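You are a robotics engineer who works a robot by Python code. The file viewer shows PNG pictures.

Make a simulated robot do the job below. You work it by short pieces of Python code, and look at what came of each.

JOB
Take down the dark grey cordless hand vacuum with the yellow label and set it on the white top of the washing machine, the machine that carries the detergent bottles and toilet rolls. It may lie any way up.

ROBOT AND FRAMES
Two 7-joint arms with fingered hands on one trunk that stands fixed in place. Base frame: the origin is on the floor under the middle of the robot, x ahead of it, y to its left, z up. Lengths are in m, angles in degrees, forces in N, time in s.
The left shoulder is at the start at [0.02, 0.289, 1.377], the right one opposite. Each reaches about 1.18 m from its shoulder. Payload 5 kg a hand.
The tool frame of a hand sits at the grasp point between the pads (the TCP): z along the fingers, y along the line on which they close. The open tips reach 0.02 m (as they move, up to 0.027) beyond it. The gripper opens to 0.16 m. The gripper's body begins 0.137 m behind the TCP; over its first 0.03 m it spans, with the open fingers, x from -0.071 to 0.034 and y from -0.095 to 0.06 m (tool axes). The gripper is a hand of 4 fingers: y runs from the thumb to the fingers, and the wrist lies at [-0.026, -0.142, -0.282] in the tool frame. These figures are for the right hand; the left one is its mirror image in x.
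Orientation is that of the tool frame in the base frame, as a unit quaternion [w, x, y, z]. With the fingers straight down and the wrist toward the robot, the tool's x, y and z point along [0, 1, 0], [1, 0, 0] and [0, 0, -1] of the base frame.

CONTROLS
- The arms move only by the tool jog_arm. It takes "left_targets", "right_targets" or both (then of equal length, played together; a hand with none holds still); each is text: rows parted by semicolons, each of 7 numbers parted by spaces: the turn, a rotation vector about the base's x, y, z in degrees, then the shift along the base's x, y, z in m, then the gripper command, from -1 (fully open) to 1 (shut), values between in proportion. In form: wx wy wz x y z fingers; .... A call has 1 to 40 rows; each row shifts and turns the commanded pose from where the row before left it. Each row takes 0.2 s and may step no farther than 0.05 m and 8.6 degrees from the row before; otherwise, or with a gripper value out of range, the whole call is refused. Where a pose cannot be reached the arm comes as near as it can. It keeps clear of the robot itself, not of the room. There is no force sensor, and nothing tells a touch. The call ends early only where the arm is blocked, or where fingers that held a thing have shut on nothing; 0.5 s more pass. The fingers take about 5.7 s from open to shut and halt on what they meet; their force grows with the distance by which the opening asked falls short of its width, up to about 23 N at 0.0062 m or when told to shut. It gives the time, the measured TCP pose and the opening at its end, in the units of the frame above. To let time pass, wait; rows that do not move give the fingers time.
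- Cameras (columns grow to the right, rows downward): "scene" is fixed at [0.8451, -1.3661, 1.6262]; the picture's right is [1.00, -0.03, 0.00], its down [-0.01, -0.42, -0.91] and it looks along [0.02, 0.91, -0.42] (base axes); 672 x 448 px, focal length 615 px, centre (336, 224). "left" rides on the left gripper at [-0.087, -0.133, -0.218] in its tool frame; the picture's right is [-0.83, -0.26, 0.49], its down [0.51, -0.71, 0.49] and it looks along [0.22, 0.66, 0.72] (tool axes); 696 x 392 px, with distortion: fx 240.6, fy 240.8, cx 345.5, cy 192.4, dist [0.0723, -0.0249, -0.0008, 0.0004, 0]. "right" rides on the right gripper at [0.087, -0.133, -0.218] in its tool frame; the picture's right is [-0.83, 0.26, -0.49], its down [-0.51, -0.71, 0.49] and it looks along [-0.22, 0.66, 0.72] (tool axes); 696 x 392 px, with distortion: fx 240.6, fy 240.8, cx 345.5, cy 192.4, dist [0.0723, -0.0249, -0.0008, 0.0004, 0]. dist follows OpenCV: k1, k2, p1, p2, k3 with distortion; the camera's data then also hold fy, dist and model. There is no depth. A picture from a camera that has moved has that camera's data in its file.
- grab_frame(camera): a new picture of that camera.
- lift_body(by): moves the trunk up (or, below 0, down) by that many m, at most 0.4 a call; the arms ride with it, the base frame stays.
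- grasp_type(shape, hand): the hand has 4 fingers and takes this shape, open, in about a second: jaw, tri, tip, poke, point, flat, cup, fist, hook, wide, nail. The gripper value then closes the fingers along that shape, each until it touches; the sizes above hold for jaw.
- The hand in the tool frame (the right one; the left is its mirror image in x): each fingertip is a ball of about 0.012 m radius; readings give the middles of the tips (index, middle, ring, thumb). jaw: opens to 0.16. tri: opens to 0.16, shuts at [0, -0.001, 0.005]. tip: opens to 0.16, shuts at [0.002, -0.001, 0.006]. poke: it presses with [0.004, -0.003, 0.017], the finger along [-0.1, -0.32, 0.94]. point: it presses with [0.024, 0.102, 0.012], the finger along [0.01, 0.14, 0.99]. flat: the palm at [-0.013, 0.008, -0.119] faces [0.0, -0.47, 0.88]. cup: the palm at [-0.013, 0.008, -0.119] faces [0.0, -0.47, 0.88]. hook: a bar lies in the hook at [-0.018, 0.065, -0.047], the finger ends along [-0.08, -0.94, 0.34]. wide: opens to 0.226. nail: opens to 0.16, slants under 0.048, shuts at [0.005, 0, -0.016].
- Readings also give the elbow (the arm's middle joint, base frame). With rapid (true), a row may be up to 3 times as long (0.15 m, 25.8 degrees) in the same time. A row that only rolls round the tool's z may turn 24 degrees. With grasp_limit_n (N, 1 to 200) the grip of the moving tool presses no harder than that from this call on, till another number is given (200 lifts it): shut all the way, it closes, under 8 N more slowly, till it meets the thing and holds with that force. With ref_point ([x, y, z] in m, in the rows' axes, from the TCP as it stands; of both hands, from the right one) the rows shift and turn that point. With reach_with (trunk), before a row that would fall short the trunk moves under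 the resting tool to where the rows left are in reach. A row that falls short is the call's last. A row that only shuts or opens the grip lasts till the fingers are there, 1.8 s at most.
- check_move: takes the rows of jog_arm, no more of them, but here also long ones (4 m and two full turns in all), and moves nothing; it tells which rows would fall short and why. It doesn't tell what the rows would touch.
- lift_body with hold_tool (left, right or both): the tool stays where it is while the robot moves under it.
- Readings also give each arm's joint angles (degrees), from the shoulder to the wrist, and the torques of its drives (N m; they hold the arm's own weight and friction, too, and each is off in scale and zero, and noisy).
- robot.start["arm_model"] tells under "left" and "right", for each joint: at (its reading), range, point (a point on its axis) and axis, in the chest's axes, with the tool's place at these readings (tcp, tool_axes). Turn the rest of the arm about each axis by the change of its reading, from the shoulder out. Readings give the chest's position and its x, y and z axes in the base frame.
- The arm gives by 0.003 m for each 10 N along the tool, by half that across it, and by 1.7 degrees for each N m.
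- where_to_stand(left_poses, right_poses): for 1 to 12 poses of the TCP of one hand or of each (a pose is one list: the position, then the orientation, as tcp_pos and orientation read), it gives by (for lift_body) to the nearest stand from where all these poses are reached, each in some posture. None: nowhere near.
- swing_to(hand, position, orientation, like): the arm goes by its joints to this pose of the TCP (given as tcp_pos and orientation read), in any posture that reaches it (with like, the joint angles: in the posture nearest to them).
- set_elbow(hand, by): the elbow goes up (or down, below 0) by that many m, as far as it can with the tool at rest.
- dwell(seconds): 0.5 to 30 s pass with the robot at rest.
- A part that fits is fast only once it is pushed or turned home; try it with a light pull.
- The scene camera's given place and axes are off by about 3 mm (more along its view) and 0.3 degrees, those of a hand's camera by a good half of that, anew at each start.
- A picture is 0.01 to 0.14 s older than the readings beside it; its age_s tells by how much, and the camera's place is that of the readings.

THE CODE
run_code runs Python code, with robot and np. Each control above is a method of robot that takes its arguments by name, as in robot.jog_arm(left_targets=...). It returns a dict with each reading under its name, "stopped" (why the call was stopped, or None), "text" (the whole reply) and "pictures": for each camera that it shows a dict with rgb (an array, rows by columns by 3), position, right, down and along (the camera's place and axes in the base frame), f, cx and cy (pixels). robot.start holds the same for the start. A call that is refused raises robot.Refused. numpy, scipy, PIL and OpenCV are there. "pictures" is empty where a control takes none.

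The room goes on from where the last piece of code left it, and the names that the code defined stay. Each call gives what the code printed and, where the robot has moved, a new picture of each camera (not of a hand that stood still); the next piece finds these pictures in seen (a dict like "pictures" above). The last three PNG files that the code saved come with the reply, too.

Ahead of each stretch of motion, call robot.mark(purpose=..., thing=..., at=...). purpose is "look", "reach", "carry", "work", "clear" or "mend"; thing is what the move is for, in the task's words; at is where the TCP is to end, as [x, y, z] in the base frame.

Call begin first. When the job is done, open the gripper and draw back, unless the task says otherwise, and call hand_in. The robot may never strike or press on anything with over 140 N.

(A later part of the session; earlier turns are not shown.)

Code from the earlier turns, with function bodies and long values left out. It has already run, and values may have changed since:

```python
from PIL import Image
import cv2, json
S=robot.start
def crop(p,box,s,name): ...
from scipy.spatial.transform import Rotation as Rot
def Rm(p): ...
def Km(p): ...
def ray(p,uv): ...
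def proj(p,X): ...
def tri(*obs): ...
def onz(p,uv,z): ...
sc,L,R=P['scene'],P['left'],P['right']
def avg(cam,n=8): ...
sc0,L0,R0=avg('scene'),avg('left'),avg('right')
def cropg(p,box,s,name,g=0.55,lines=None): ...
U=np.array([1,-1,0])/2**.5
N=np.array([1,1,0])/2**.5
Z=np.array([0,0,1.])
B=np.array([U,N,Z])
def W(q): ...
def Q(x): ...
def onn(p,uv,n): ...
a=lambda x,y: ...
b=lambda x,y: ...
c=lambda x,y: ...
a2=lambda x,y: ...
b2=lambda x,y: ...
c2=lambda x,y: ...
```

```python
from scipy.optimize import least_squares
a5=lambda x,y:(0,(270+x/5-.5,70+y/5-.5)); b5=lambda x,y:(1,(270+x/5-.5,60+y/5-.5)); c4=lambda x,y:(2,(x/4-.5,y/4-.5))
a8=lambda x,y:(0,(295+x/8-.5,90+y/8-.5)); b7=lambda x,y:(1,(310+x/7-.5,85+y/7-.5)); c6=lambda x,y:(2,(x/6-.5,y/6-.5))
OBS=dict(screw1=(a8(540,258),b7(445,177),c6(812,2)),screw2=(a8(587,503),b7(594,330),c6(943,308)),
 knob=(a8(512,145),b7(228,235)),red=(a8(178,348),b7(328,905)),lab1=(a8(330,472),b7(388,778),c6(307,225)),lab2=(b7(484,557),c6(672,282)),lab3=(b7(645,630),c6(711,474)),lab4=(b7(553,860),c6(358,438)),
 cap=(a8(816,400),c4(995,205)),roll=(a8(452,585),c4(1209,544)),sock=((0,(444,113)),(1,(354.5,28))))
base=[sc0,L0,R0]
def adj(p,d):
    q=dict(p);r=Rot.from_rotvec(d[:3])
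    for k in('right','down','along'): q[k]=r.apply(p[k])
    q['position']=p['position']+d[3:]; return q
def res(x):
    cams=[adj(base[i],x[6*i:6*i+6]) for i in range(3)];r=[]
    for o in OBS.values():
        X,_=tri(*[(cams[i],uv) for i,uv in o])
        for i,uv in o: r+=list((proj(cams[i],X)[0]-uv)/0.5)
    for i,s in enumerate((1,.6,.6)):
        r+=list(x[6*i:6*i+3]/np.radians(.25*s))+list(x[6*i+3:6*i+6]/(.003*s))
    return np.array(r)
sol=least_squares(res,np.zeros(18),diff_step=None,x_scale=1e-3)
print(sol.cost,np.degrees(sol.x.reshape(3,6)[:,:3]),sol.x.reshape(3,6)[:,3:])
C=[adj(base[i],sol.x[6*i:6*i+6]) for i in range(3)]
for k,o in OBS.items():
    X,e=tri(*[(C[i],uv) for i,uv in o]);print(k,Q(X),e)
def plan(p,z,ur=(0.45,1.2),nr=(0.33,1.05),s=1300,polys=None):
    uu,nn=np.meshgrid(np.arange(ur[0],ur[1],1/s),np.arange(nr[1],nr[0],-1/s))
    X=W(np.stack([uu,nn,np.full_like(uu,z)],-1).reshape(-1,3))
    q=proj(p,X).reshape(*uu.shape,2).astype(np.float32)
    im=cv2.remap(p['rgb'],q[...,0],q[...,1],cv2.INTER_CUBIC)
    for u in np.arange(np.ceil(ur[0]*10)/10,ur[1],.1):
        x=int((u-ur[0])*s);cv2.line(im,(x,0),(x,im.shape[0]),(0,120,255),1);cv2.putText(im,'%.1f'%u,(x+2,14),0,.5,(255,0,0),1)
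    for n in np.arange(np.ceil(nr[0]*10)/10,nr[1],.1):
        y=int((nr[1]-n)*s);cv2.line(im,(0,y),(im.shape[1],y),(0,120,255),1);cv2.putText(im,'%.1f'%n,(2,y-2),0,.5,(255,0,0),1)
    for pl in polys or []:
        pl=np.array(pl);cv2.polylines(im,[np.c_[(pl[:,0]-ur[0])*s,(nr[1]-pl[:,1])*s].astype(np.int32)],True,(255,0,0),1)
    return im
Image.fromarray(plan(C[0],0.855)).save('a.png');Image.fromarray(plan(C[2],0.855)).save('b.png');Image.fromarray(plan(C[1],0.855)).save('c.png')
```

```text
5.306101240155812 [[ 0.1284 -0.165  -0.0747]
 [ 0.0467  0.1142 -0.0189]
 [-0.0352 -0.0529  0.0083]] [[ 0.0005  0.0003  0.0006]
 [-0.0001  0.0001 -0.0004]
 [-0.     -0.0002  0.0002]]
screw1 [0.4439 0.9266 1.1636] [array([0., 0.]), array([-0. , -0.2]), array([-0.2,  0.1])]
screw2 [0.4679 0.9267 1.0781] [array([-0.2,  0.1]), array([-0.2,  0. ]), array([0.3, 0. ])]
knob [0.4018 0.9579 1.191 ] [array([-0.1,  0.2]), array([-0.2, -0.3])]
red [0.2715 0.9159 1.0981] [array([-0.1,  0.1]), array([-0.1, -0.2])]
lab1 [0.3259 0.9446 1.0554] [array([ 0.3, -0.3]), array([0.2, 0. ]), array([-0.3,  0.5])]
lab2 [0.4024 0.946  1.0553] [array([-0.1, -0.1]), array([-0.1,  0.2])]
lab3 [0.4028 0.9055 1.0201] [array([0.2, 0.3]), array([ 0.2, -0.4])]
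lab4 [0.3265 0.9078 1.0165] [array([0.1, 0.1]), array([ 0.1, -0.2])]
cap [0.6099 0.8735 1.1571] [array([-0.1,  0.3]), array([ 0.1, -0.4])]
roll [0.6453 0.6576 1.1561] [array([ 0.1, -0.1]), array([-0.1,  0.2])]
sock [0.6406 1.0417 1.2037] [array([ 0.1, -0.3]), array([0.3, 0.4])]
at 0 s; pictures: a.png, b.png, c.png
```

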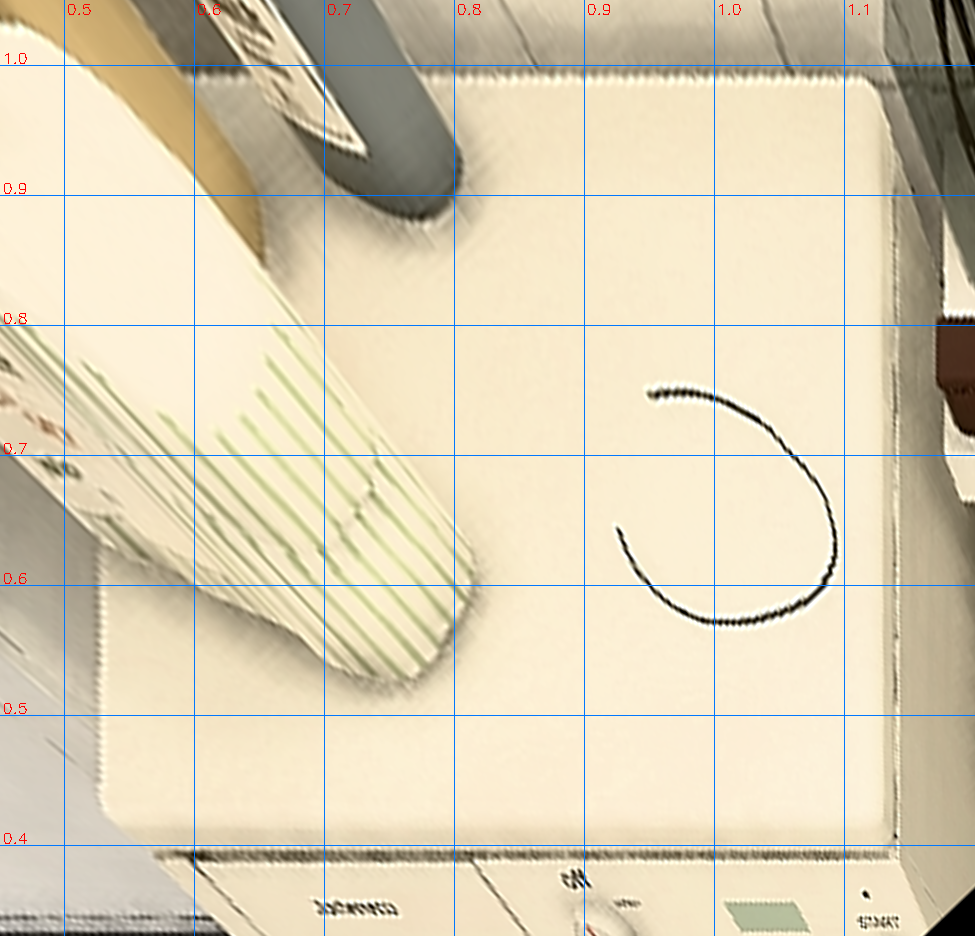

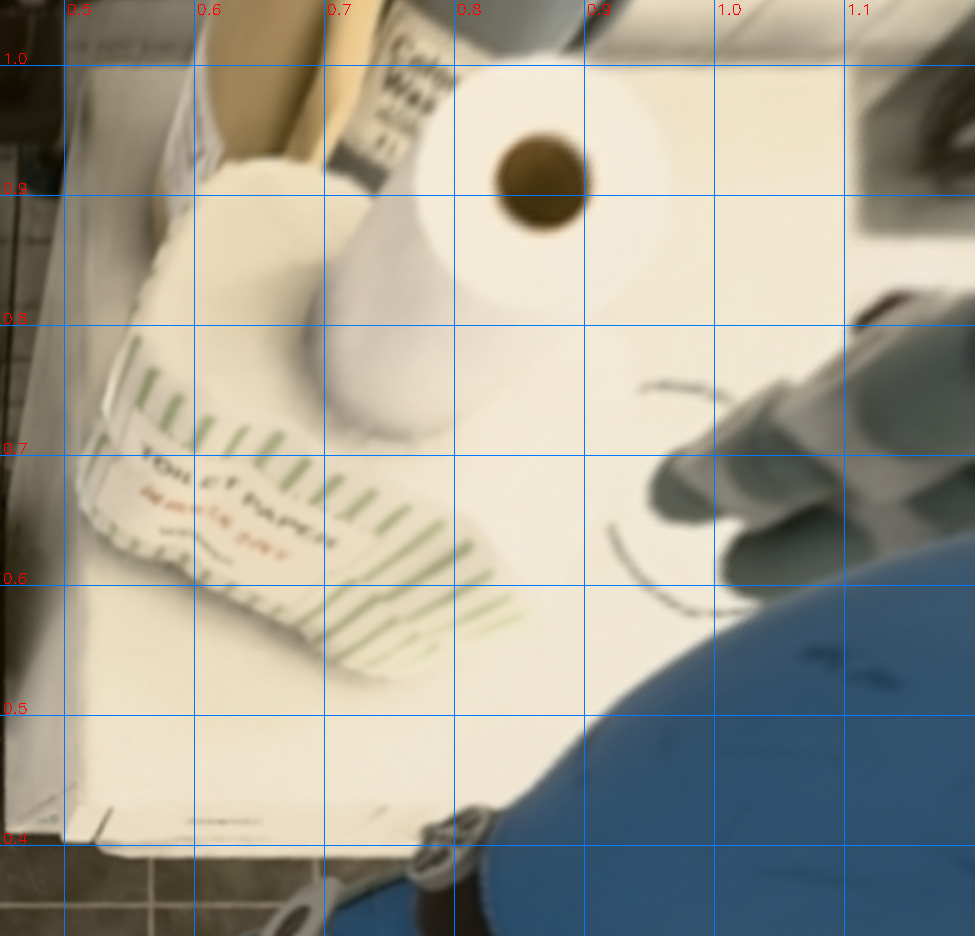

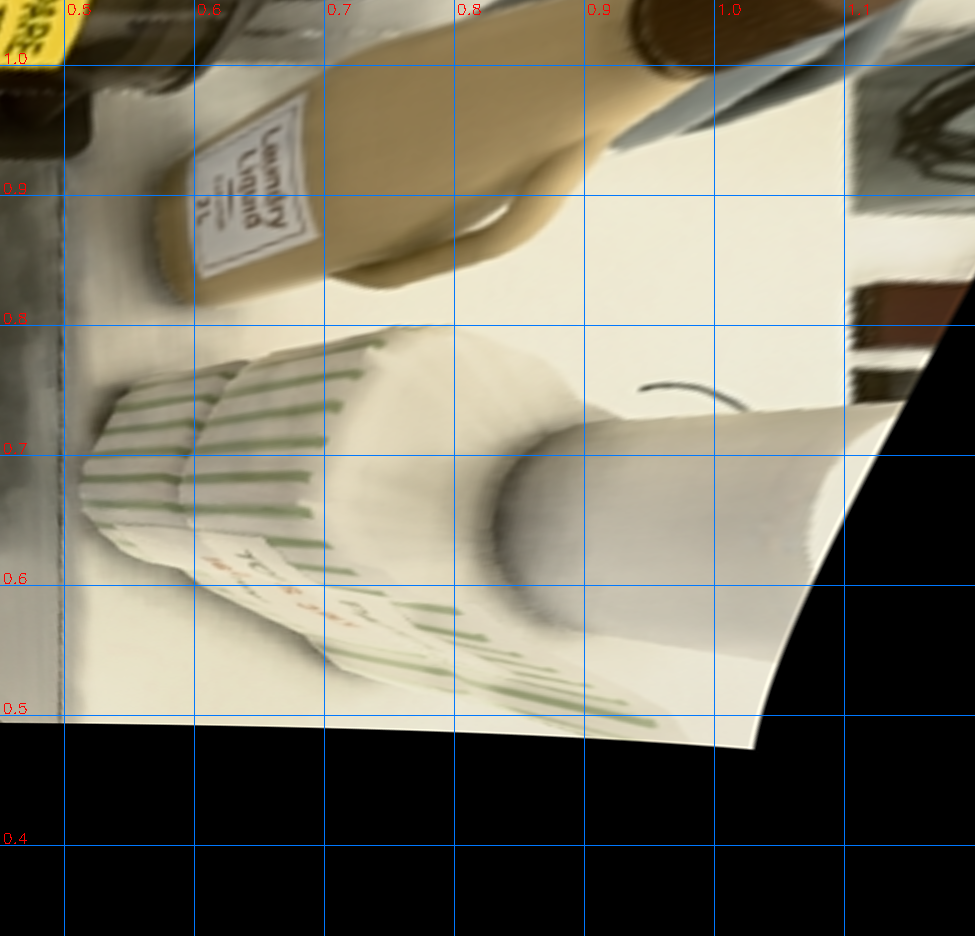

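```python
AM=S['arm_model']; CH=np.array(S['chest position']); CA=np.array(S['chest axes']).T
def fk(side,q,lift=0,full=False):
    m=AM[side];Rr=np.eye(3);t=np.zeros(3);pts=[]
    for i in range(7):
        p=np.array(m['point'][i]);ax=np.array(m['axis'][i]);ax=ax/np.linalg.norm(ax)
        pts.append(Rr@p+t)
        r=Rot.from_rotvec(ax*np.radians(q[i]-m['at'][i])).as_matrix()
        t=t+Rr@(p-r@p);Rr=Rr@r
    o=CH+[0,0,lift]
    pos=CA@(Rr@np.array(m['tcp'])+t)+o; ori=CA@Rr@np.array(m['tool_axes']).T
    return (pos,ori,[CA@p+o for p in pts]) if full else (pos,ori)
for s in('left','right'):
    p,o,pts=fk(s,S[s+'_joint angles'],full=True);print(p,o,Q(pts[1]))
    for e in (2,10,15,20,25,30,40):
        q=list(S[s+'_joint angles']);q[3]=e;_,_,pts=fk(s,q,full=True);print(e,round(np.linalg.norm(pts[5]-pts[1]),4),end='; ')
    print()
def ori(theta,alpha=0,roll=0):
    # theta: tilt of fingers from straight down toward the wall; roll: handle slope; alpha: clockwise yaw
    t=np.radians(theta); z=np.sin(t)*N-np.cos(t)*Z; y=np.cos(t)*N+np.sin(t)*Z
    M=np.array([np.cross(y,z),y,z]).T
    return Rot.from_rotvec(-Z*np.radians(alpha))*Rot.from_rotvec(-N*np.radians(roll))*Rot.from_matrix(M)
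def quat(r): x,y,z,w=r.as_quat(); return [w,x,y,z]
def unq(q): return Rot.from_quat([q[1],q[2],q[3],q[0]])
def dens(pl,closed=True,k=12):
    pl=np.array(pl,float); pl2=np.r_[pl,pl[:1]] if closed else pl
    return np.concatenate([np.linspace(pl2[i],pl2[i+1],k) for i in range(len(pl2)-1)])
plate=np.array([(-.098,-.043),(.135,-.043),(.135,.043),(-.098,.043)])
body=np.array([(-.135,-.043),(-.09,-.058),(-.035,-.058),(.125,-.054),(.16,-.03),(.16,.03),(.125,.054),(-.035,.058),(-.09,.058),(-.135,.043)])
pack=dens([(.51,.66),(.6,.6),(.72,.53),(.76,.527),(.785,.547),(.812,.592),(.81,.62),(.785,.65),(.56,.76)],k=6)
cord=dens([(.923,.647),(.945,.605),(.975,.582),(1.005,.575),(1.06,.586),(1.09,.625)],False,k=5)
def put(pl,u,n,al):
    c_,s_=np.cos(np.radians(al)),np.sin(np.radians(al)); return pl@np.array([[c_,-s_],[s_,c_]])+[u,n]
def sd(poly,pts): return min(-cv2.pointPolygonTest((poly*1000).astype(np.float32),tuple(map(float,p*1000)),True) for p in pts)/1000
shL=Q(fk('left',S['left_joint angles'],full=True)[2][1])
for th in (45,55):
  for al in range(20,130,10):
    w=Q(ori(th,al,10).apply([.026,-.142,-.282]));best=None
    for n in np.arange(.44,.70,.005):
        dn=n+w[1]-shL[1]; um=shL[0]+np.sqrt(.853**2-dn**2)-w[0]
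        for u in (um,um-.01,um-.02,um-.03):
            pl=put(plate,u,n,al);cl=(sd(put(body,u,n,al),pack),sd(pl,cord),pl[:,1].min()-.41)
            if best is None or min(cl)>best[0]: best=(min(cl),u,n,cl)
    print(th,al,np.round(best[1:3],3),np.round(best[3],3))
```

```text
[0.7235 0.4476 1.2151] [[ 0.0007  1.      0.0064]
 [ 1.     -0.0006  0.0004]
 [ 0.0004  0.0064 -1.    ]] [-0.1908  0.2186  1.3777]
2 0.8611; 10 0.8628; 15 0.8617; 20 0.859; 25 0.8547; 30 0.8487; 40 0.8319; 
[ 0.6874 -0.1033  1.2654] [[ 0.0009  1.      0.0066]
 [ 1.     -0.0008  0.0007]
 [ 0.0007  0.0066 -1.    ]] [ 0.218  -0.1903  1.3777]
2 0.861; 10 0.8627; 15 0.8617; 20 0.859; 25 0.8546; 30 0.8486; 40 0.8319; 
45 20 [0.775 0.475] [-0.025  0.127 -0.022]
45 30 [0.805 0.695] [-0.008 -0.009  0.18 ]
45 40 [0.812 0.695] [-0.005 -0.009  0.165]
45 50 [0.838 0.67 ] [-0.004 -0.003  0.129]
45 60 [0.913 0.555] [0.005 0.009 0.007]
45 70 [0.851 0.695] [0.009 0.008 0.143]
45 80 [0.88 0.6 ] [0.007 0.008 0.05 ]
45 90 [0.876 0.55 ] [0.006 0.004 0.005]
45 100 [0.845 0.535] [-0.016  0.027 -0.015]
45 110 [0.808 0.515] [-0.036  0.062 -0.037]
45 120 [0.701 0.58 ] [-0.042  0.136  0.032]
55 20 [0.77  0.475] [-0.023  0.129 -0.022]
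55 30 [0.808 0.695] [-0.007 -0.011  0.18 ]
55 40 [0.822 0.685] [-0.007 -0.011  0.155]
55 50 [0.898 0.6  ] [-0.004 -0.004  0.059]
55 60 [0.913 0.555] [0.005 0.009 0.007]
55 70 [0.862 0.665] [0.008 0.008 0.113]
55 80 [0.871 0.65 ] [0.008 0.008 0.1  ]
55 90 [0.875 0.585] [0.006 0.005 0.04 ]
55 100 [0.857 0.545] [-0.005  0.012 -0.005]
55 110 [0.819 0.525] [-0.028  0.047 -0.027]
55 120 [0.647 0.655] [-0.042  0.203  0.107]
at 0 s; pictures: none, as the robot has not moved
```

```python
def wts(side,poses):
    r=robot.where_to_stand(**{side+'_poses':[[float(v) for v in list(W(p))+quat(o)] for p,o in poses]}); return r['text']
for th in (35,40,45,50,55,60,70):
    print('R pick',th,wts('right',[((.345,.957,1.115),ori(th,0,10))]))
for th in (35,45,55):
    for u in (.87,.89,.91):
        print('L place',th,u,wts('left',[((u,.56,1.09),ori(th,80,10))]))
```

```text
R pick 35 by: None
R pick 40 by: None
R pick 45 by: None
R pick 50 by: None
R pick 55 by: None
R pick 60 by: None
R pick 70 by: None
L place 35 0.87 by: None
L place 35 0.89 by: None
L place 35 0.91 by: None
L place 45 0.87 by: None
L place 45 0.89 by: None
L place 45 0.91 by: None
L place 55 0.87 by: -0.2
L place 55 0.89 by: None
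L place 55 0.91 by: None
at 0 s; pictures: scene
```

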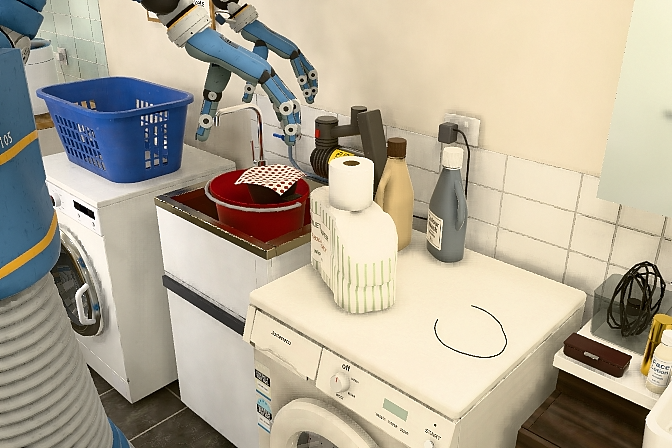

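```python
cur=S
def rowtxt(rows): return '; '.join(' '.join('%.5f'%v for v in r) for r in rows)
def chk(side,way):
    p=np.array(cur[side+'_tcp_pos']);o=unq(cur[side+'_orientation']);rows=[]
    for q,r in way:
        rows.append(list((r*o.inv()).as_rotvec(degrees=True))+list(W(q)-p)+[-1]);p=W(q);o=r
    return robot.check_move(**{side+'_targets':rowtxt(rows)})
r=chk('right',[((.345,.85,1.33),ori(55,0,10))]+[((.345,n,1.33),ori(55,0,10)) for n in np.arange(.90,1.0,.01)]);print(r['text'])
for th,z in((45,1.28),(55,1.33),(35,1.23)):
    r=chk('left',[((.355,.85,1.33),ori(th,0,10)),((.75,.56,z),ori(th,70,10))]+[((u,.56,z),ori(th,70,10)) for u in np.arange(.83,.97,.01)]);print(r['text'])
print(r.keys())
```

```text
right hand would fall short: row 10, 11 (row 10: joint 2 at its end (1 is at the shoulder); short by 0.013 m and 0.0 degrees; no clear posture reaches the last pose from here; with reach_with the robot looks for a place from which the rows are in reach)
right fingertips at the last pose, as now bent (base frame): [[0.966, 0.511, 1.401], [0.988, 0.491, 1.406], [1.004, 0.468, 1.416], [0.916, 0.409, 1.255]]
left hand would fall short: row 3, 4, 5, 6, 7, 8, 9, 10, 11, 12, 13, 14, 15, 16, 17 (row 3: the arm would meet the other arm; short by 0.021 m and 0.0 degrees; no clear posture reaches the last pose from here; with reach_with the robot looks for a place from which the rows are in reach)
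left fingertips at the last pose, as now bent (base frame): [[1.142, -0.322, 1.346], [1.156, -0.296, 1.34], [1.165, -0.268, 1.34], [1.018, -0.277, 1.217]]
left hand would fall short: row 3, 4, 5, 6, 7, 8, 9, 10, 11, 12, 13, 14, 15, 16, 17 (row 3: the arm would meet the other arm; short by 0.023 m and 0.0 degrees; no clear posture reaches the last pose from here; with reach_with the robot looks for a place from which the rows are in reach)
left fingertips at the last pose, as now bent (base frame): [[1.132, -0.315, 1.406], [1.146, -0.289, 1.401], [1.154, -0.261, 1.4], [1.029, -0.284, 1.257]]
left hand would fall short: row 3, 4, 5, 6, 7, 8, 9, 10, 11, 12, 13, 14, 15, 16, 17 (row 3: the arm would meet the other arm; short by 0.02 m and 0.0 degrees; no clear posture reaches the last pose from here; with reach_with the robot looks for a place from which the rows are in reach)
left fingertips at the last pose, as now bent (base frame): [[1.15, -0.328, 1.283], [1.163, -0.302, 1.278], [1.174, -0.274, 1.278], [1.009, -0.271, 1.179]]
dict_keys(['stopped', 'text', 'left hand would fall short', 'left fingertips at the last pose, as now bent (base frame)', 'pictures'])
at 0 s; pictures: scene
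```

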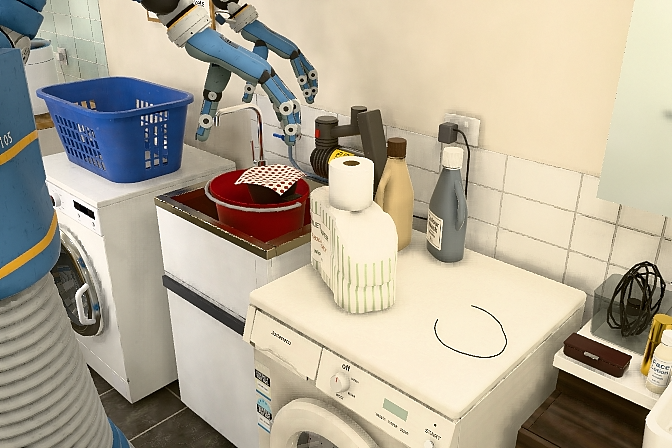

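```python
cropg(C[0],(130,0,340,160),6,'a.png',0.8)
pR=np.array(S['right_tcp_pos']);oR=unq(S['right_orientation'])
def ontool(p,uv,x):
    o,v=ray(p,uv);o=oR.inv().apply(o-pR);v=oR.inv().apply(v);return o+v*(x-o[0])/v[0]
for nm,q,x in [('MCP',(530,152),-.06),('PIP',(573,215),-.062),('DIP',(583,258),-.06),('tip',(582,282),-.048),('CMC',(440,140),0),('tMCP',(425,190),-.015),('IP',(410,243),-.012),('ttip',(403,270),0)]:
    print(nm,ontool(C[0],(q[0]/2-.5,q[1]/2-.5),x))
print((proj(C[0],oR.apply(S['right_fingertips'])+pR)+.5-[130,0])*6)
OFF={s:unq(S[s+'_orientation']).inv().apply(np.array(S[s+'_tcp_pos'])-fk(s,S[s+'_joint angles'])[0]) for s in('left','right')};print(OFF)
def ik(side,P_,O_,q0,lift=None,marg=1.0,off=True):
    rg=np.array(AM[side]['range']);lo=list(rg[:,0]+marg);hi=list(rg[:,1]-marg)
    def f(x):
        p,o=fk(side,x[:7],x[7]/100 if lift is None else lift)
        if off: p=p+np.array([.01,.003,-.008])
        return np.r_[(p-P_)*1000,(Rot.from_matrix(o)*O_.inv()).as_rotvec(degrees=True)*30,(x[:7]-q0)*.002]
    s=least_squares(f,np.r_[np.clip(q0,np.array(lo)+.1,np.array(hi)-.1),-10],bounds=(lo+[-37],hi+[31]))
    return s.x,np.linalg.norm(s.fun[:3])
for th in (45,55,65,75,85):
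    for al in (-10,0,10):
        x,e=ik('right',W((.35,1.0,1.115)),ori(th,al,10),np.array([90,-20,80,30,90,20,-100.]))
        print(th,al,'n max',round(1.0-e/1000,3),x.round(0))
```

```text
MCP [-0.06    0.0445 -0.1346]
PIP [-0.062   0.0843 -0.0733]
DIP [-0.06    0.0929 -0.0292]
tip [-0.048   0.0907 -0.0006]
CMC [ 0.     -0.0507 -0.1351]
tMCP [-0.015  -0.0672 -0.0879]
IP [-0.012  -0.0874 -0.0323]
ttip [ 0.     -0.0995 -0.0001]
[[974.3756 812.3284]
 [972.6469 838.9604]
 [973.1517 846.7669]
 [450.0942 817.8923]]
{'left': array([0.0035, 0.0098, 0.0098]), 'right': array([0.0026, 0.0099, 0.0078])}
45 -10 n max 0.95 [ 90. -22.  90.  22. -40. -12. -60. -15.]
45 0 n max 0.959 [  90.  -22.   90.   29.   48.   11. -148.  -15.]
45 10 n max 0.952 [  90.  -22.   90.   35.   19.   25. -117.  -15.]
55 -10 n max 0.96 [  90.  -22.   90.   21.    9.  -13. -109.  -21.]
55 0 n max 0.971 [ 90. -22.  90.  27. -26.   5. -74. -21.]
55 10 n max 0.966 [ 90. -22.  90.  34.  -6.  21. -95. -21.]
65 -10 n max 0.96 [  90.  -22.   90.   19.   38.  -19. -137.  -26.]
65 0 n max 0.974 [ 90. -22.  90.  26. -84.  12. -16. -26.]
65 10 n max 0.972 [ 90. -22.  90.  33. -34.  22. -68. -26.]
75 -10 n max 0.951 [  90.  -22.   90.   19.   52.  -28. -149.  -31.]
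75 0 n max 0.959 [  86.  -22.  120.   27.   41.  -12. -171.  -35.]
75 10 n max 0.968 [ 90. -22.  90.  32. -57.  26. -47. -31.]
85 -10 n max 0.933 [  90.  -22.   90.   18.   60.  -37. -156.  -37.]
85 0 n max 0.943 [  83.  -22.  123.   26.   37.  -24. -171.  -37.]
85 10 n max 0.884 [  78.  -22.  146.   30.   11.  -17. -171.  -37.]
at 0 s; pictures: a.png
```

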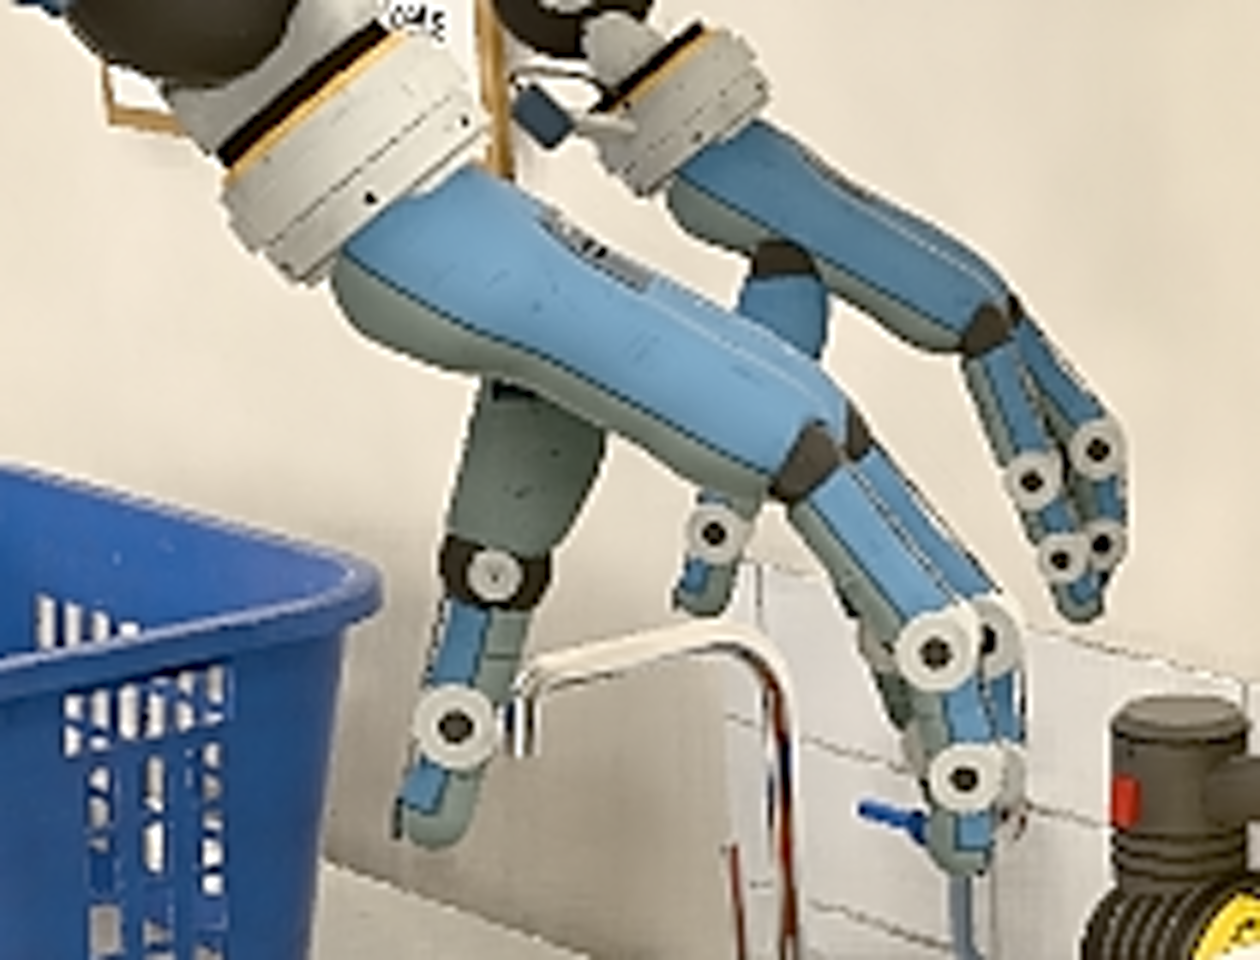

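```python
a2=lambda x,y:(C[0],(x/2-.5,y/2-.5)); b2=lambda x,y:(C[1],(x/2-.5,y/2-.5)); c2=lambda x,y:(C[2],(x/2-.5,y/2-.5))
for nm,o in dict(cloth1=(a2(563,389),b2(1030,490),c2(157,361)),cloth2=(a2(613,347),b2(815,478),c2(65,208)),cloth3=(a2(468,367),b2(1063,714)),tapbase=(a2(520,325),b2(625,783))).items():
    X,e=tri(*o); print(nm,Q(X),e)
print('sink FL',Q(onz(*a2(309,395),.875)),'left machine FR',Q(onz(*a2(195,406),.85)),Q(onz(*a2(470,325),.85)))
def onu(p,uv,u):
    o,v=ray(p,uv); return Q(o+v*(u-o@U)/(v@U))
for u in(-.05,0,.05): print('tap',onu(*a2(520,325),u),onu(*a2(500,208),u),onu(*a2(433,225),u))
def circ(c,ax,r):
    ax=np.array(ax,float);ax/=np.linalg.norm(ax);e1=np.cross(ax,[0,1,0]);e1/=np.linalg.norm(e1);e2=np.cross(ax,e1)
    t=np.linspace(0,2*np.pi,40)[:,None];return np.array(c)+r*(np.cos(t)*e1+np.sin(t)*e2)
n0=.9575
def hz(u): return 1.1015+(u-.3146)*.283
VM=[circ((.267,n0,1.133),(0,0,1),.033),circ((.267,n0,1.128),(0,0,1),.036),circ((.402,n0,1.191),(0,0,1),.024),circ((.402,n0,1.14),(0,0,1),.024)]+[circ((u,n0,hz(u)),(1,0,.283),.0165) for u in(.31,.33,.35,.37,.41)]+[circ((u,n0,1.003),(1,0,0),.054) for u in (.326,.402,.475)]
VM+=[np.array([(.257,n0-.043,z),(.49,n0-.043,z),(.49,n0+.043,z),(.257,n0+.043,z),(.257,n0-.043,z)]) for z in(.88,.903)]
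ln=[(W(v),(0,255,0)) for v in VM]
cropg(C[0],(295,90,425,220),8,'a.png',lines=ln);cropg(C[1],(310,85,450,275),6,'b.png',lines=ln);cropg(C[2],(0,0,220,150),6,'c.png',0.5,lines=ln)
```

```text
cloth1 [0.3287 0.7082 0.9743] [array([-1.3, -0. ]), array([-3.8, -3.1]), array([-0.3,  1.9])]
cloth2 [0.2837 0.8606 0.9871] [array([ 1. , -0.1]), array([1.1, 0. ]), array([-2.6,  0. ])]
cloth3 [0.1808 0.6626 0.9814] [array([ 0.9, -0. ]), array([2. , 2.4])]
tapbase [-0.0439  0.9588  0.9237] [array([ 3.1, -0.9]), array([2.6, 6.9])]
sink FL [-0.1333  0.5727  0.875 ] left machine FR [-0.2821  0.4492  0.85  ] [-0.2826  1.0152  0.85  ]
tap [-0.05    0.9496  0.9211] [-0.05    0.9196  1.1347] [-0.05    0.7816  1.131 ]
tap [-0.      0.9088  0.943 ] [-0.      0.8797  1.1499] [0.     0.746  1.1464]
tap [0.05   0.868  0.9649] [0.05   0.8398 1.1652] [0.05   0.7104 1.1617]
at 0 s; pictures: a.png, b.png, c.png
```

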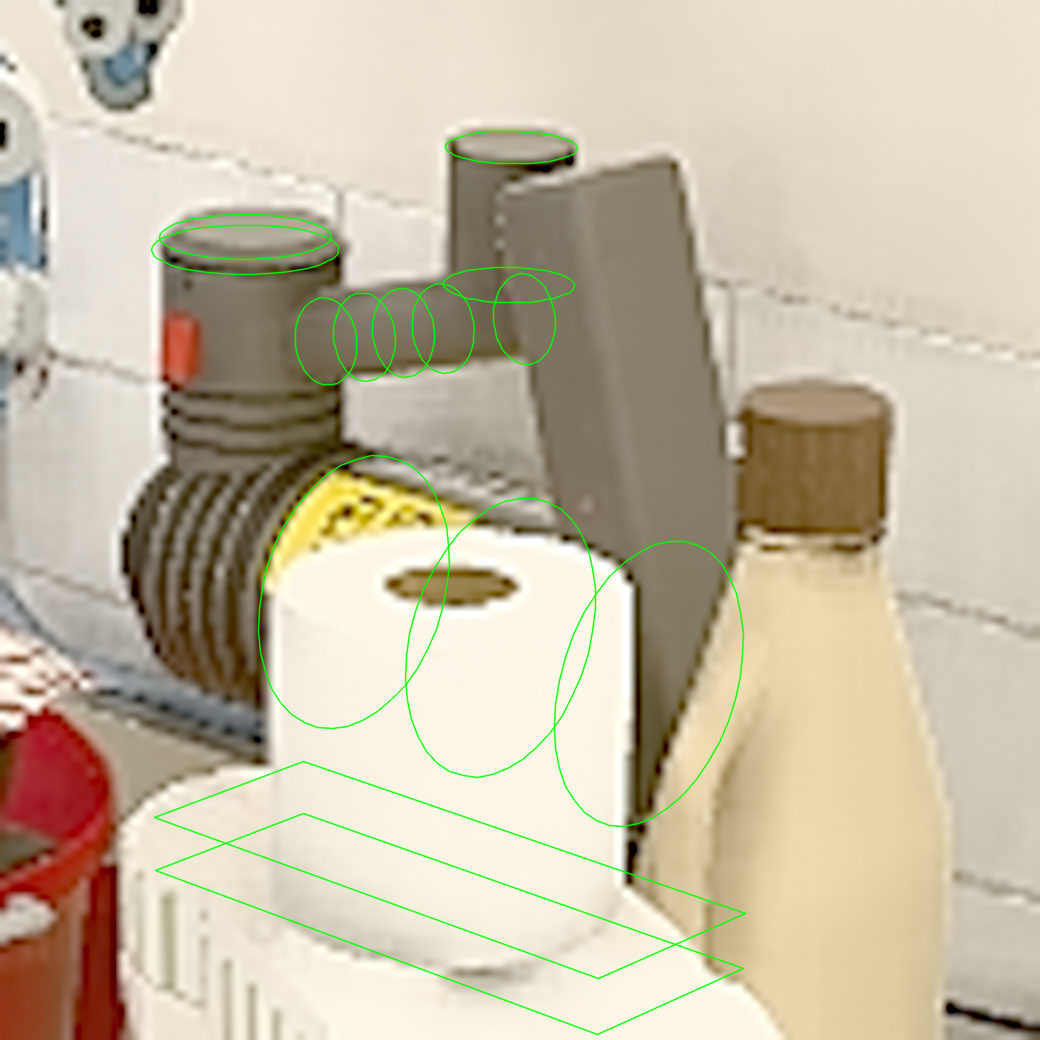

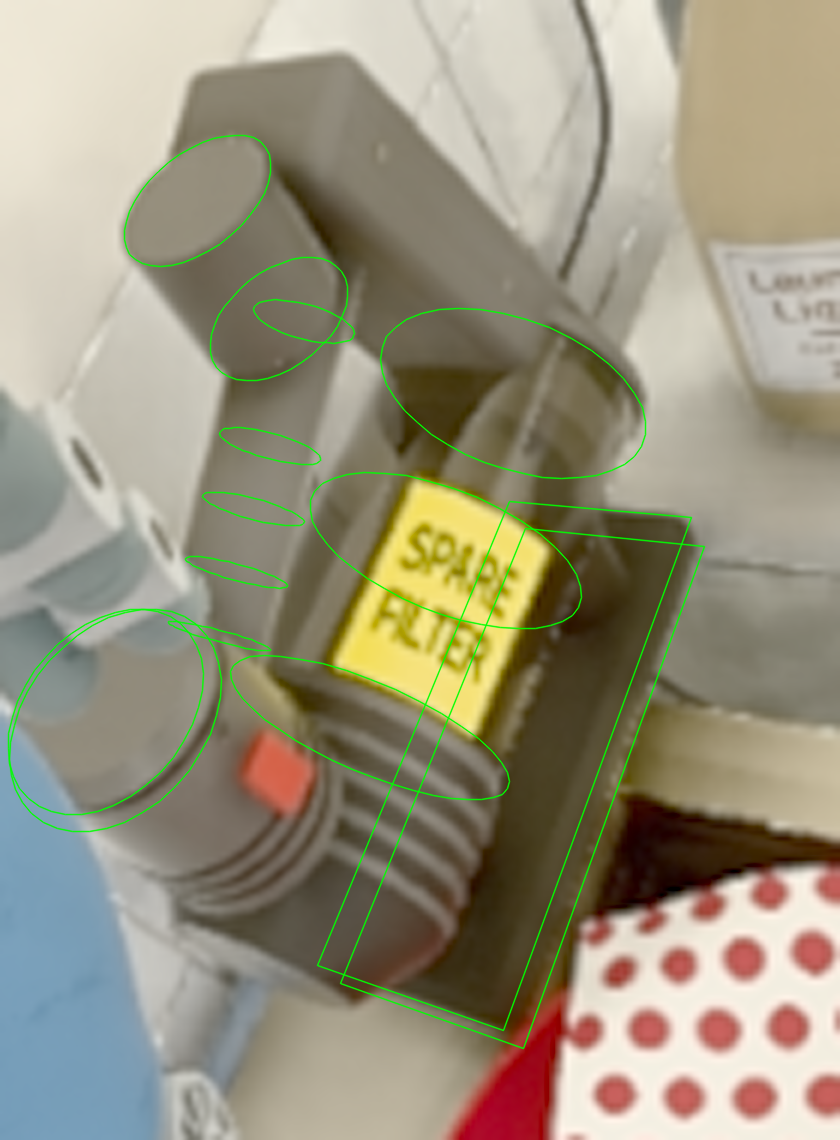

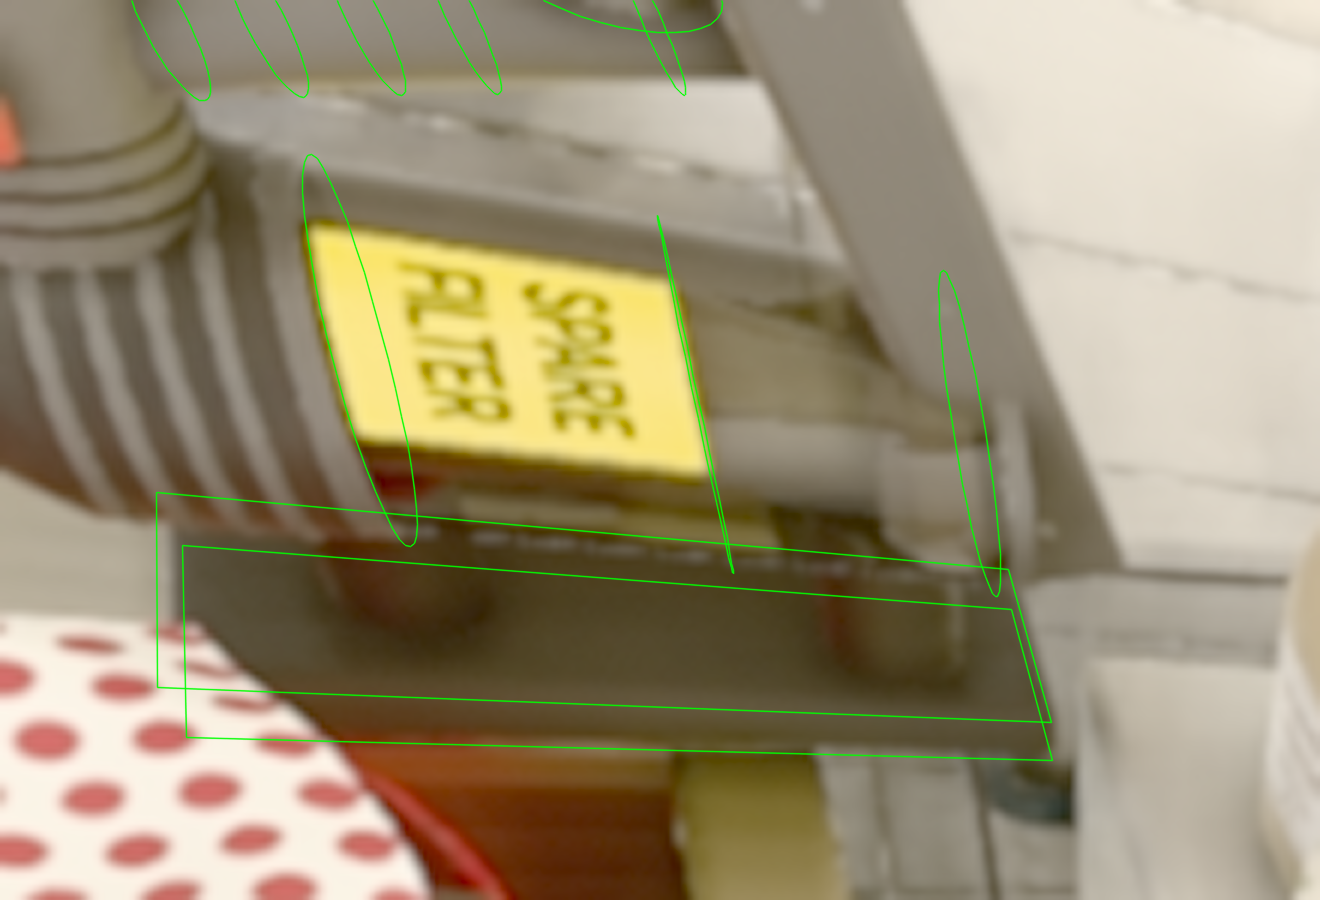

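```python
for n in(1.03,1.045,1.06): print(n,[onn(*a2(*q),n)[[0,2]] for q in[(820,263),(1165,345),(610,211)]],[onn(*b2(*q),n)[[0,2]] for q in[(380,780),(500,553),(735,125)]],[onn(*c2(*q),n)[[0,2]] for q in[(620,75),(400,10)]])
from scipy.spatial.transform import Slerp
from scipy.interpolate import PchipInterpolator, CubicSpline
def hz(u): return 1.1045+(u-.3146)*.283
OG=ori(57,4,15.8); HP=np.array([.353,n0,hz(.353)]); GP=HP+Q(OG.apply([0,0,.010])); print(GP,W(GP),Q(OG.as_matrix().T))
def pose(side): return Q(cur[side+'_tcp_pos']),unq(cur[side+'_orientation'])
def ease(k):
    t=np.linspace(0,1,k+1); return .5-.5*np.cos(np.pi*t)
def path(pts,o0,o1,k,g0,g1=None,oe=(0,1)):
    pts=np.array(pts,float);d=np.r_[0,np.cumsum(np.linalg.norm(np.diff(pts,axis=0),axis=1)+1e-9)];d/=d[-1]
    s=ease(k);ps=PchipInterpolator(d,pts)(s);os_=Slerp([0,1],Rot.concatenate([o0,o1]))(np.clip((s-oe[0])/(oe[1]-oe[0]),0,1))
    g=np.linspace(g0,g0 if g1 is None else g1,k+1)
    rows=[list((os_[i+1]*os_[i].inv()).as_rotvec(degrees=True))+list(W(ps[i+1]-ps[i]))+[g[i+1]] for i in range(k)]
    return np.array(rows),ps
LIFT=-0.20
PRE=GP-Q(OG.apply([0,0,.09]));print(PRE)
p,o=pose('right');rr,ps=path([p,PRE+[0,0,-LIFT]],o,OG,22,-1,0.3)
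p,o=pose('left');LP=np.array([.52,.47,1.43]);rl,_=path([p,Q(LP)],o,Rot.from_rotvec([0,-np.radians(20),0])*o,22,-1);print(Q(LP))
print(np.linalg.norm(rr[:,:3],axis=1).max(),np.linalg.norm(rr[:,3:6],axis=1).max())
fin=np.array([[0,0,0]+list(OG.apply([0,0,d]))+[.3] for d in(.04,.03,.01,.005,.005,.005,.005,.005,.005)])
print(robot.check_move(right_targets=rowtxt(np.r_[rr,fin]),left_targets=rowtxt(np.r_[rl,[[0]*6+[-1]]*len(fin)]))['text'])
PL=np.array([.955,.492,1.085])
print(wts('right',[(PL,OG)]),wts('right',[(PL,ori(57,10,15.8))]))
print(ik('right',W(PL),OG,np.array([90,20,80,50,0,40,-100.]),lift=LIFT))
print(ik('right',W(GP),OG,np.array([90,-20,80,30,0,20,-100.]),lift=LIFT))
```

```text
1.03 [array([0.5357, 1.1336]), array([1.0441, 1.1352]), array([0.1009, 1.1358])] [array([-0.0523,  1.1381]), array([0.1093, 1.1434]), array([0.6158, 1.1414])] [array([0.83  , 1.1334]), array([0.559 , 1.1305])]
1.045 [array([0.5247, 1.1283]), array([1.0385, 1.1299]), array([0.0852, 1.1305])] [array([-0.0617,  1.1258]), array([0.1068, 1.1313]), array([0.635 , 1.1293])] [array([0.8398, 1.1254]), array([0.5625, 1.1223])]
1.06 [array([0.5136, 1.123 ]), array([1.0329, 1.1246]), array([0.0695, 1.1253])] [array([-0.0711,  1.1135]), array([0.1043, 1.1193]), array([0.6542, 1.1171])] [array([0.8497, 1.1173]), array([0.566 , 1.1142])]
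[0.3551 0.9658 1.1101] [0.934  0.4318 1.1101] [[-0.9599  0.0671 -0.2723]
 [-0.1898  0.5592  0.807 ]
 [ 0.2064  0.8263 -0.5241]]
[0.3365 0.8914 1.1573]
[0.0354 0.7    1.43  ]
5.3548642552487395 0.037806656089297175
right hand would fall short: row 29, 30, 31 (row 29: joint 2 at its end (1 is at the shoulder); short by 0.005 m and 0.0 degrees; no clear posture reaches the last pose from here; with reach_with the robot looks for a place from which the rows are in reach)
left fingertips at the last pose, as now bent (base frame): [[0.605, 0.456, 1.46], [0.607, 0.486, 1.459], [0.606, 0.515, 1.465], [0.432, 0.467, 1.399]]
right fingertips at the last pose, as now bent (base frame): [[0.967, 0.498, 1.37], [0.987, 0.477, 1.378], [1.001, 0.454, 1.39], [0.925, 0.392, 1.225]]
by: -0.3 by: -0.2
(array([  81.3475,   41.8421,  102.6454,   49.1989,   -4.0353,  -35.595 ,
       -109.6049,  -10.    ]), np.float64(0.26946198200815236))
(array([ 86.124 , -19.989 ,  96.2745,  34.3488, -20.7494,  12.2247,
       -93.9486, -10.    ]), np.float64(6.398103550794311e-05))
at 0 s; pictures: scene
```

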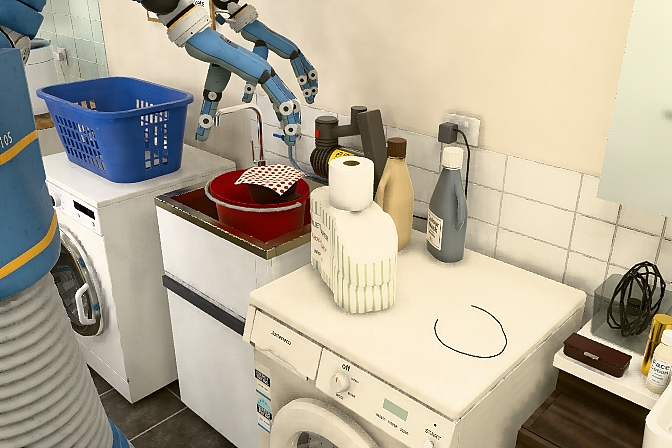

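```python
OP=ori(57,6,15.8)
way=np.array([GP,GP+[0,-.001,.06],GP+[-.005,-.04,.17],[.37,.78,1.37],[.46,.58,1.42],[.68,.47,1.42],[.90,.48,1.33],[.955,.492,1.20],PL])
rc,ps=path(way+[0,0,.2],OG,OP,40,1)
r0=np.array([list((OG*pose('right')[1].inv()).as_rotvec(degrees=True))+list(W(GP+[0,0,.2]-pose('right')[0]))+[1]])
rc2=np.c_[rc[0::2,:6]+rc[1::2,:6],rc[0::2,6]]
l0=np.array([[0,-20,0]+list(LP-np.array(S['left_tcp_pos']))+[-1]])
print(robot.check_move(right_targets=rowtxt(np.r_[r0,rc2]),left_targets=rowtxt(np.r_[l0,[[0]*6+[-1]]*len(rc2)]))['text'])
```

```text
every row is in reach
left fingertips at the last pose, as now bent (base frame): [[0.606, 0.456, 1.46], [0.607, 0.486, 1.46], [0.606, 0.515, 1.465], [0.432, 0.467, 1.399]]
right fingertips at the last pose, as now bent (base frame): [[1.044, -0.271, 1.355], [1.063, -0.293, 1.364], [1.077, -0.317, 1.375], [0.998, -0.376, 1.21]]
at 0 s; pictures: scene
```

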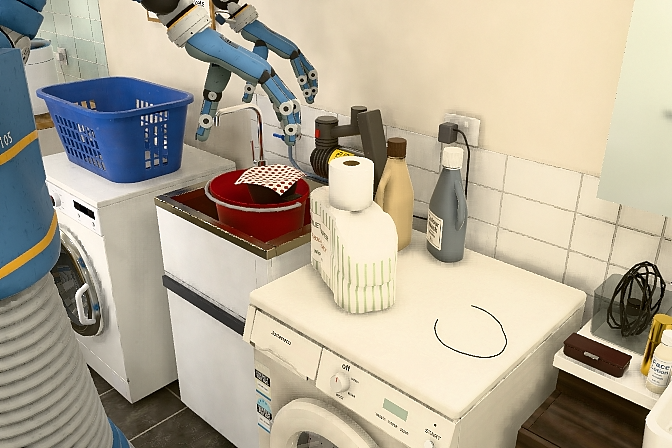

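```python
robot.mark(purpose='reach',thing='dark grey cordless hand vacuum',at=[float(v) for v in W(GP)])
cur=robot.grasp_type(shape='tri',hand='right');print(cur['right_fingertips'],cur['right_tcp_pos'],cur['right_width'])
cur=robot.jog_arm(right_targets=rowtxt(rr),left_targets=rowtxt(rl));print(cur['text']);print(pose('right')[0],(pose('right')[1]*OG.inv()).as_rotvec(degrees=True))
```

```text
[[0.016, 0.0916, 0.0041], [-0.0164, 0.0927, 0.0054], [-0.0448, -0.0112, -0.0842], [0.0003, -0.0924, 0.0029]] [0.6973, -0.1009, 1.2579] 0.1579
t: 10.1
left_tcp_pos: [0.5183, 0.4679, 1.4334]
left_orientation: [0.123, 0.695, 0.698, 0.121]
left_width: 0.1596
left_shape: jaw
left_fingertips: [[-0.0112, 0.0905, 0.0049], [0.019, 0.0926, 0.0056], [0.0484, 0.0932, -0.0003], [-0.0005, -0.0928, 0.0032]]
left_joint angles: [171.0, -23.3, -55.7, 129.8, 87.4, -57.9, -98.9]
left_joint torques: [27.38, -3.1, -7.1, -15.25, 4.04, -1.22, 0.16]
left_elbow: [0.1035, 0.1435, 1.7903]
right_tcp_pos: [0.8676, 0.3904, 1.36]
right_orientation: [0.304, 0.3, 0.819, 0.383]
right_width: 0.0554
right_shape: tri
right_fingertips: [[0.0146, 0.0396, 0.0055], [-0.0153, 0.0408, 0.0057], [-0.0449, -0.0107, -0.0873], [-0.0003, -0.0419, 0.0051]]
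right_joint angles: [111.5, -11.0, 59.6, 64.5, -10.2, 31.4, -57.1]
right_joint torques: [56.27, 12.0, 15.24, -17.94, -0.84, 4.7, 0.95]
right_elbow: [0.4303, -0.1746, 1.5192]
left joints allow a turn about the tool's z of: [200.0, 0.0]
right joints allow a turn about the tool's z of: [60.0, -70.0]
trunk travel left (down, up): [-0.378, 0.312]
chest position: [0.0093, 0.003, 1.3752]
chest axes: [[1.0, 0.0, -0.0065], [0.0, 1.0, -0.0027], [0.0065, 0.0027, 1.0]]
[0.3374 0.8895 1.36  ] [0.3163 0.008  0.3009]
at 10 s; pictures: scene, right, left
```

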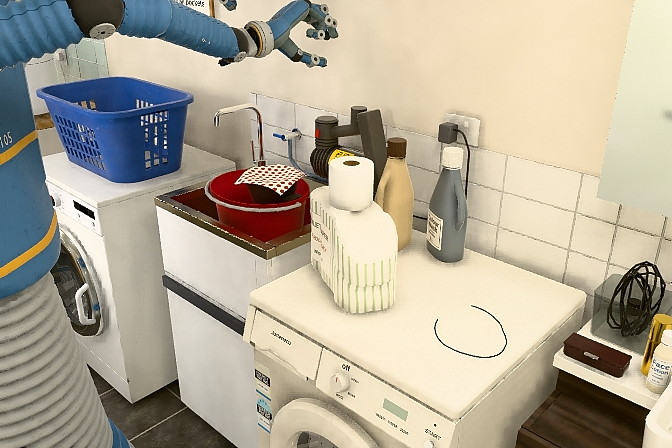

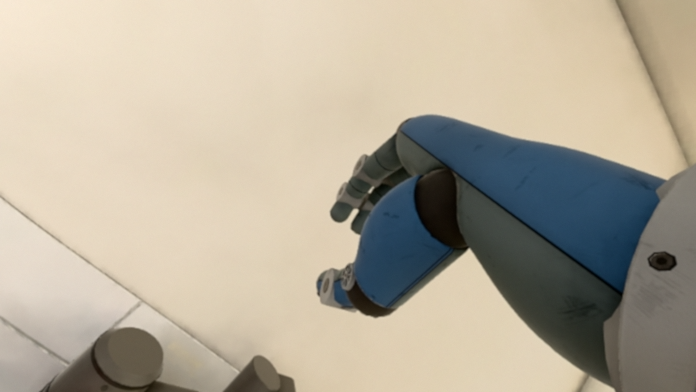

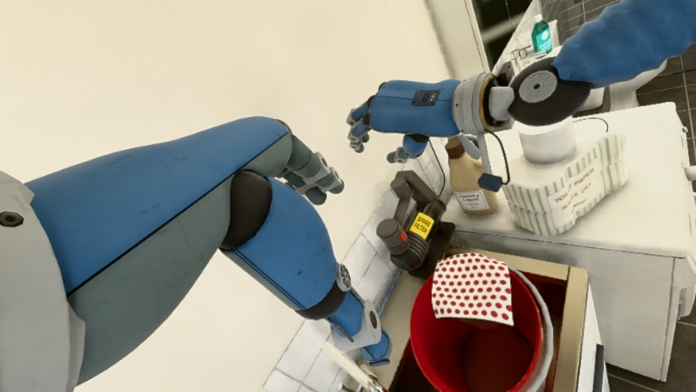

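```python
cur=robot.lift_body(by=-0.20);print(cur['text']);print(pose('right')[0],(pose('right')[1]*OG.inv()).as_rotvec(degrees=True))
VM=[circ((.270,n0,1.135),(0,0,1),.032),circ((.270,n0,1.129),(0,0,1),.0345),circ((.402,n0,1.191),(0,0,1),.024),circ((.402,n0,1.142),(0,0,1),.024)]+[circ((u,n0,hz(u)),(1,0,.283),.0165) for u in(.31,.33,.355,.375,.41)]+[circ((u,n0,1.003),(1,0,0),.054) for u in (.326,.402,.48)]
VM+=[np.array([(.262,n0-.043,z),(.49,n0-.043,z),(.49,n0+.043,z),(.262,n0+.043,z),(.262,n0-.043,z)]) for z in(.882,.903)]
ln=[(W(v),(0,255,0)) for v in VM]
s1,l1,r1=adj(avg('scene',3),sol.x[:6]),avg('left',3),avg('right',3)
cropg(s1,(200,40,440,230),5,'a.png',.7,lines=ln);cropg(l1,(300,70,560,270),5,'b.png',.7,lines=ln);cropg(r1,(100,120,460,392),4,'c.png',0.7,lines=ln)
```

```text
t: 13.1
left_tcp_pos: [0.518, 0.4673, 1.2344]
left_orientation: [0.123, 0.695, 0.698, 0.121]
left_width: 0.1596
left_shape: jaw
left_fingertips: [[-0.0112, 0.0905, 0.0049], [0.019, 0.0926, 0.0056], [0.0484, 0.0932, -0.0003], [-0.0005, -0.0928, 0.0032]]
left_joint angles: [170.5, -23.6, -56.1, 129.6, 87.6, -58.3, -98.7]
left_joint torques: [27.32, -2.44, -7.95, -15.09, 4.28, -1.15, 0.32]
left_elbow: [0.1093, 0.1364, 1.592]
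right_tcp_pos: [0.8676, 0.3901, 1.1613]
right_orientation: [0.307, 0.302, 0.818, 0.382]
right_width: 0.0554
right_shape: tri
right_fingertips: [[0.0146, 0.0396, 0.0055], [-0.0153, 0.0408, 0.0057], [-0.0449, -0.0107, -0.0873], [-0.0003, -0.0419, 0.0051]]
right_joint angles: [111.7, -11.1, 59.4, 64.3, -10.2, 31.3, -56.8]
right_joint torques: [55.89, 12.38, 17.22, -17.27, -0.64, 4.52, 1.11]
right_elbow: [0.4293, -0.1724, 1.3212]
trunk travel left (down, up): [-0.178, 0.512]
chest position: [0.0079, 0.0032, 1.1756]
chest axes: [[1.0, 0.0, -0.0066], [0.0, 1.0, -0.0028], [0.0066, 0.0028, 1.0]]
[0.3376 0.8893 1.1613] [ 0.2324 -0.187  -0.087 ]
at 13 s; pictures: scene, right, left, a.png, b.png, c.png
```

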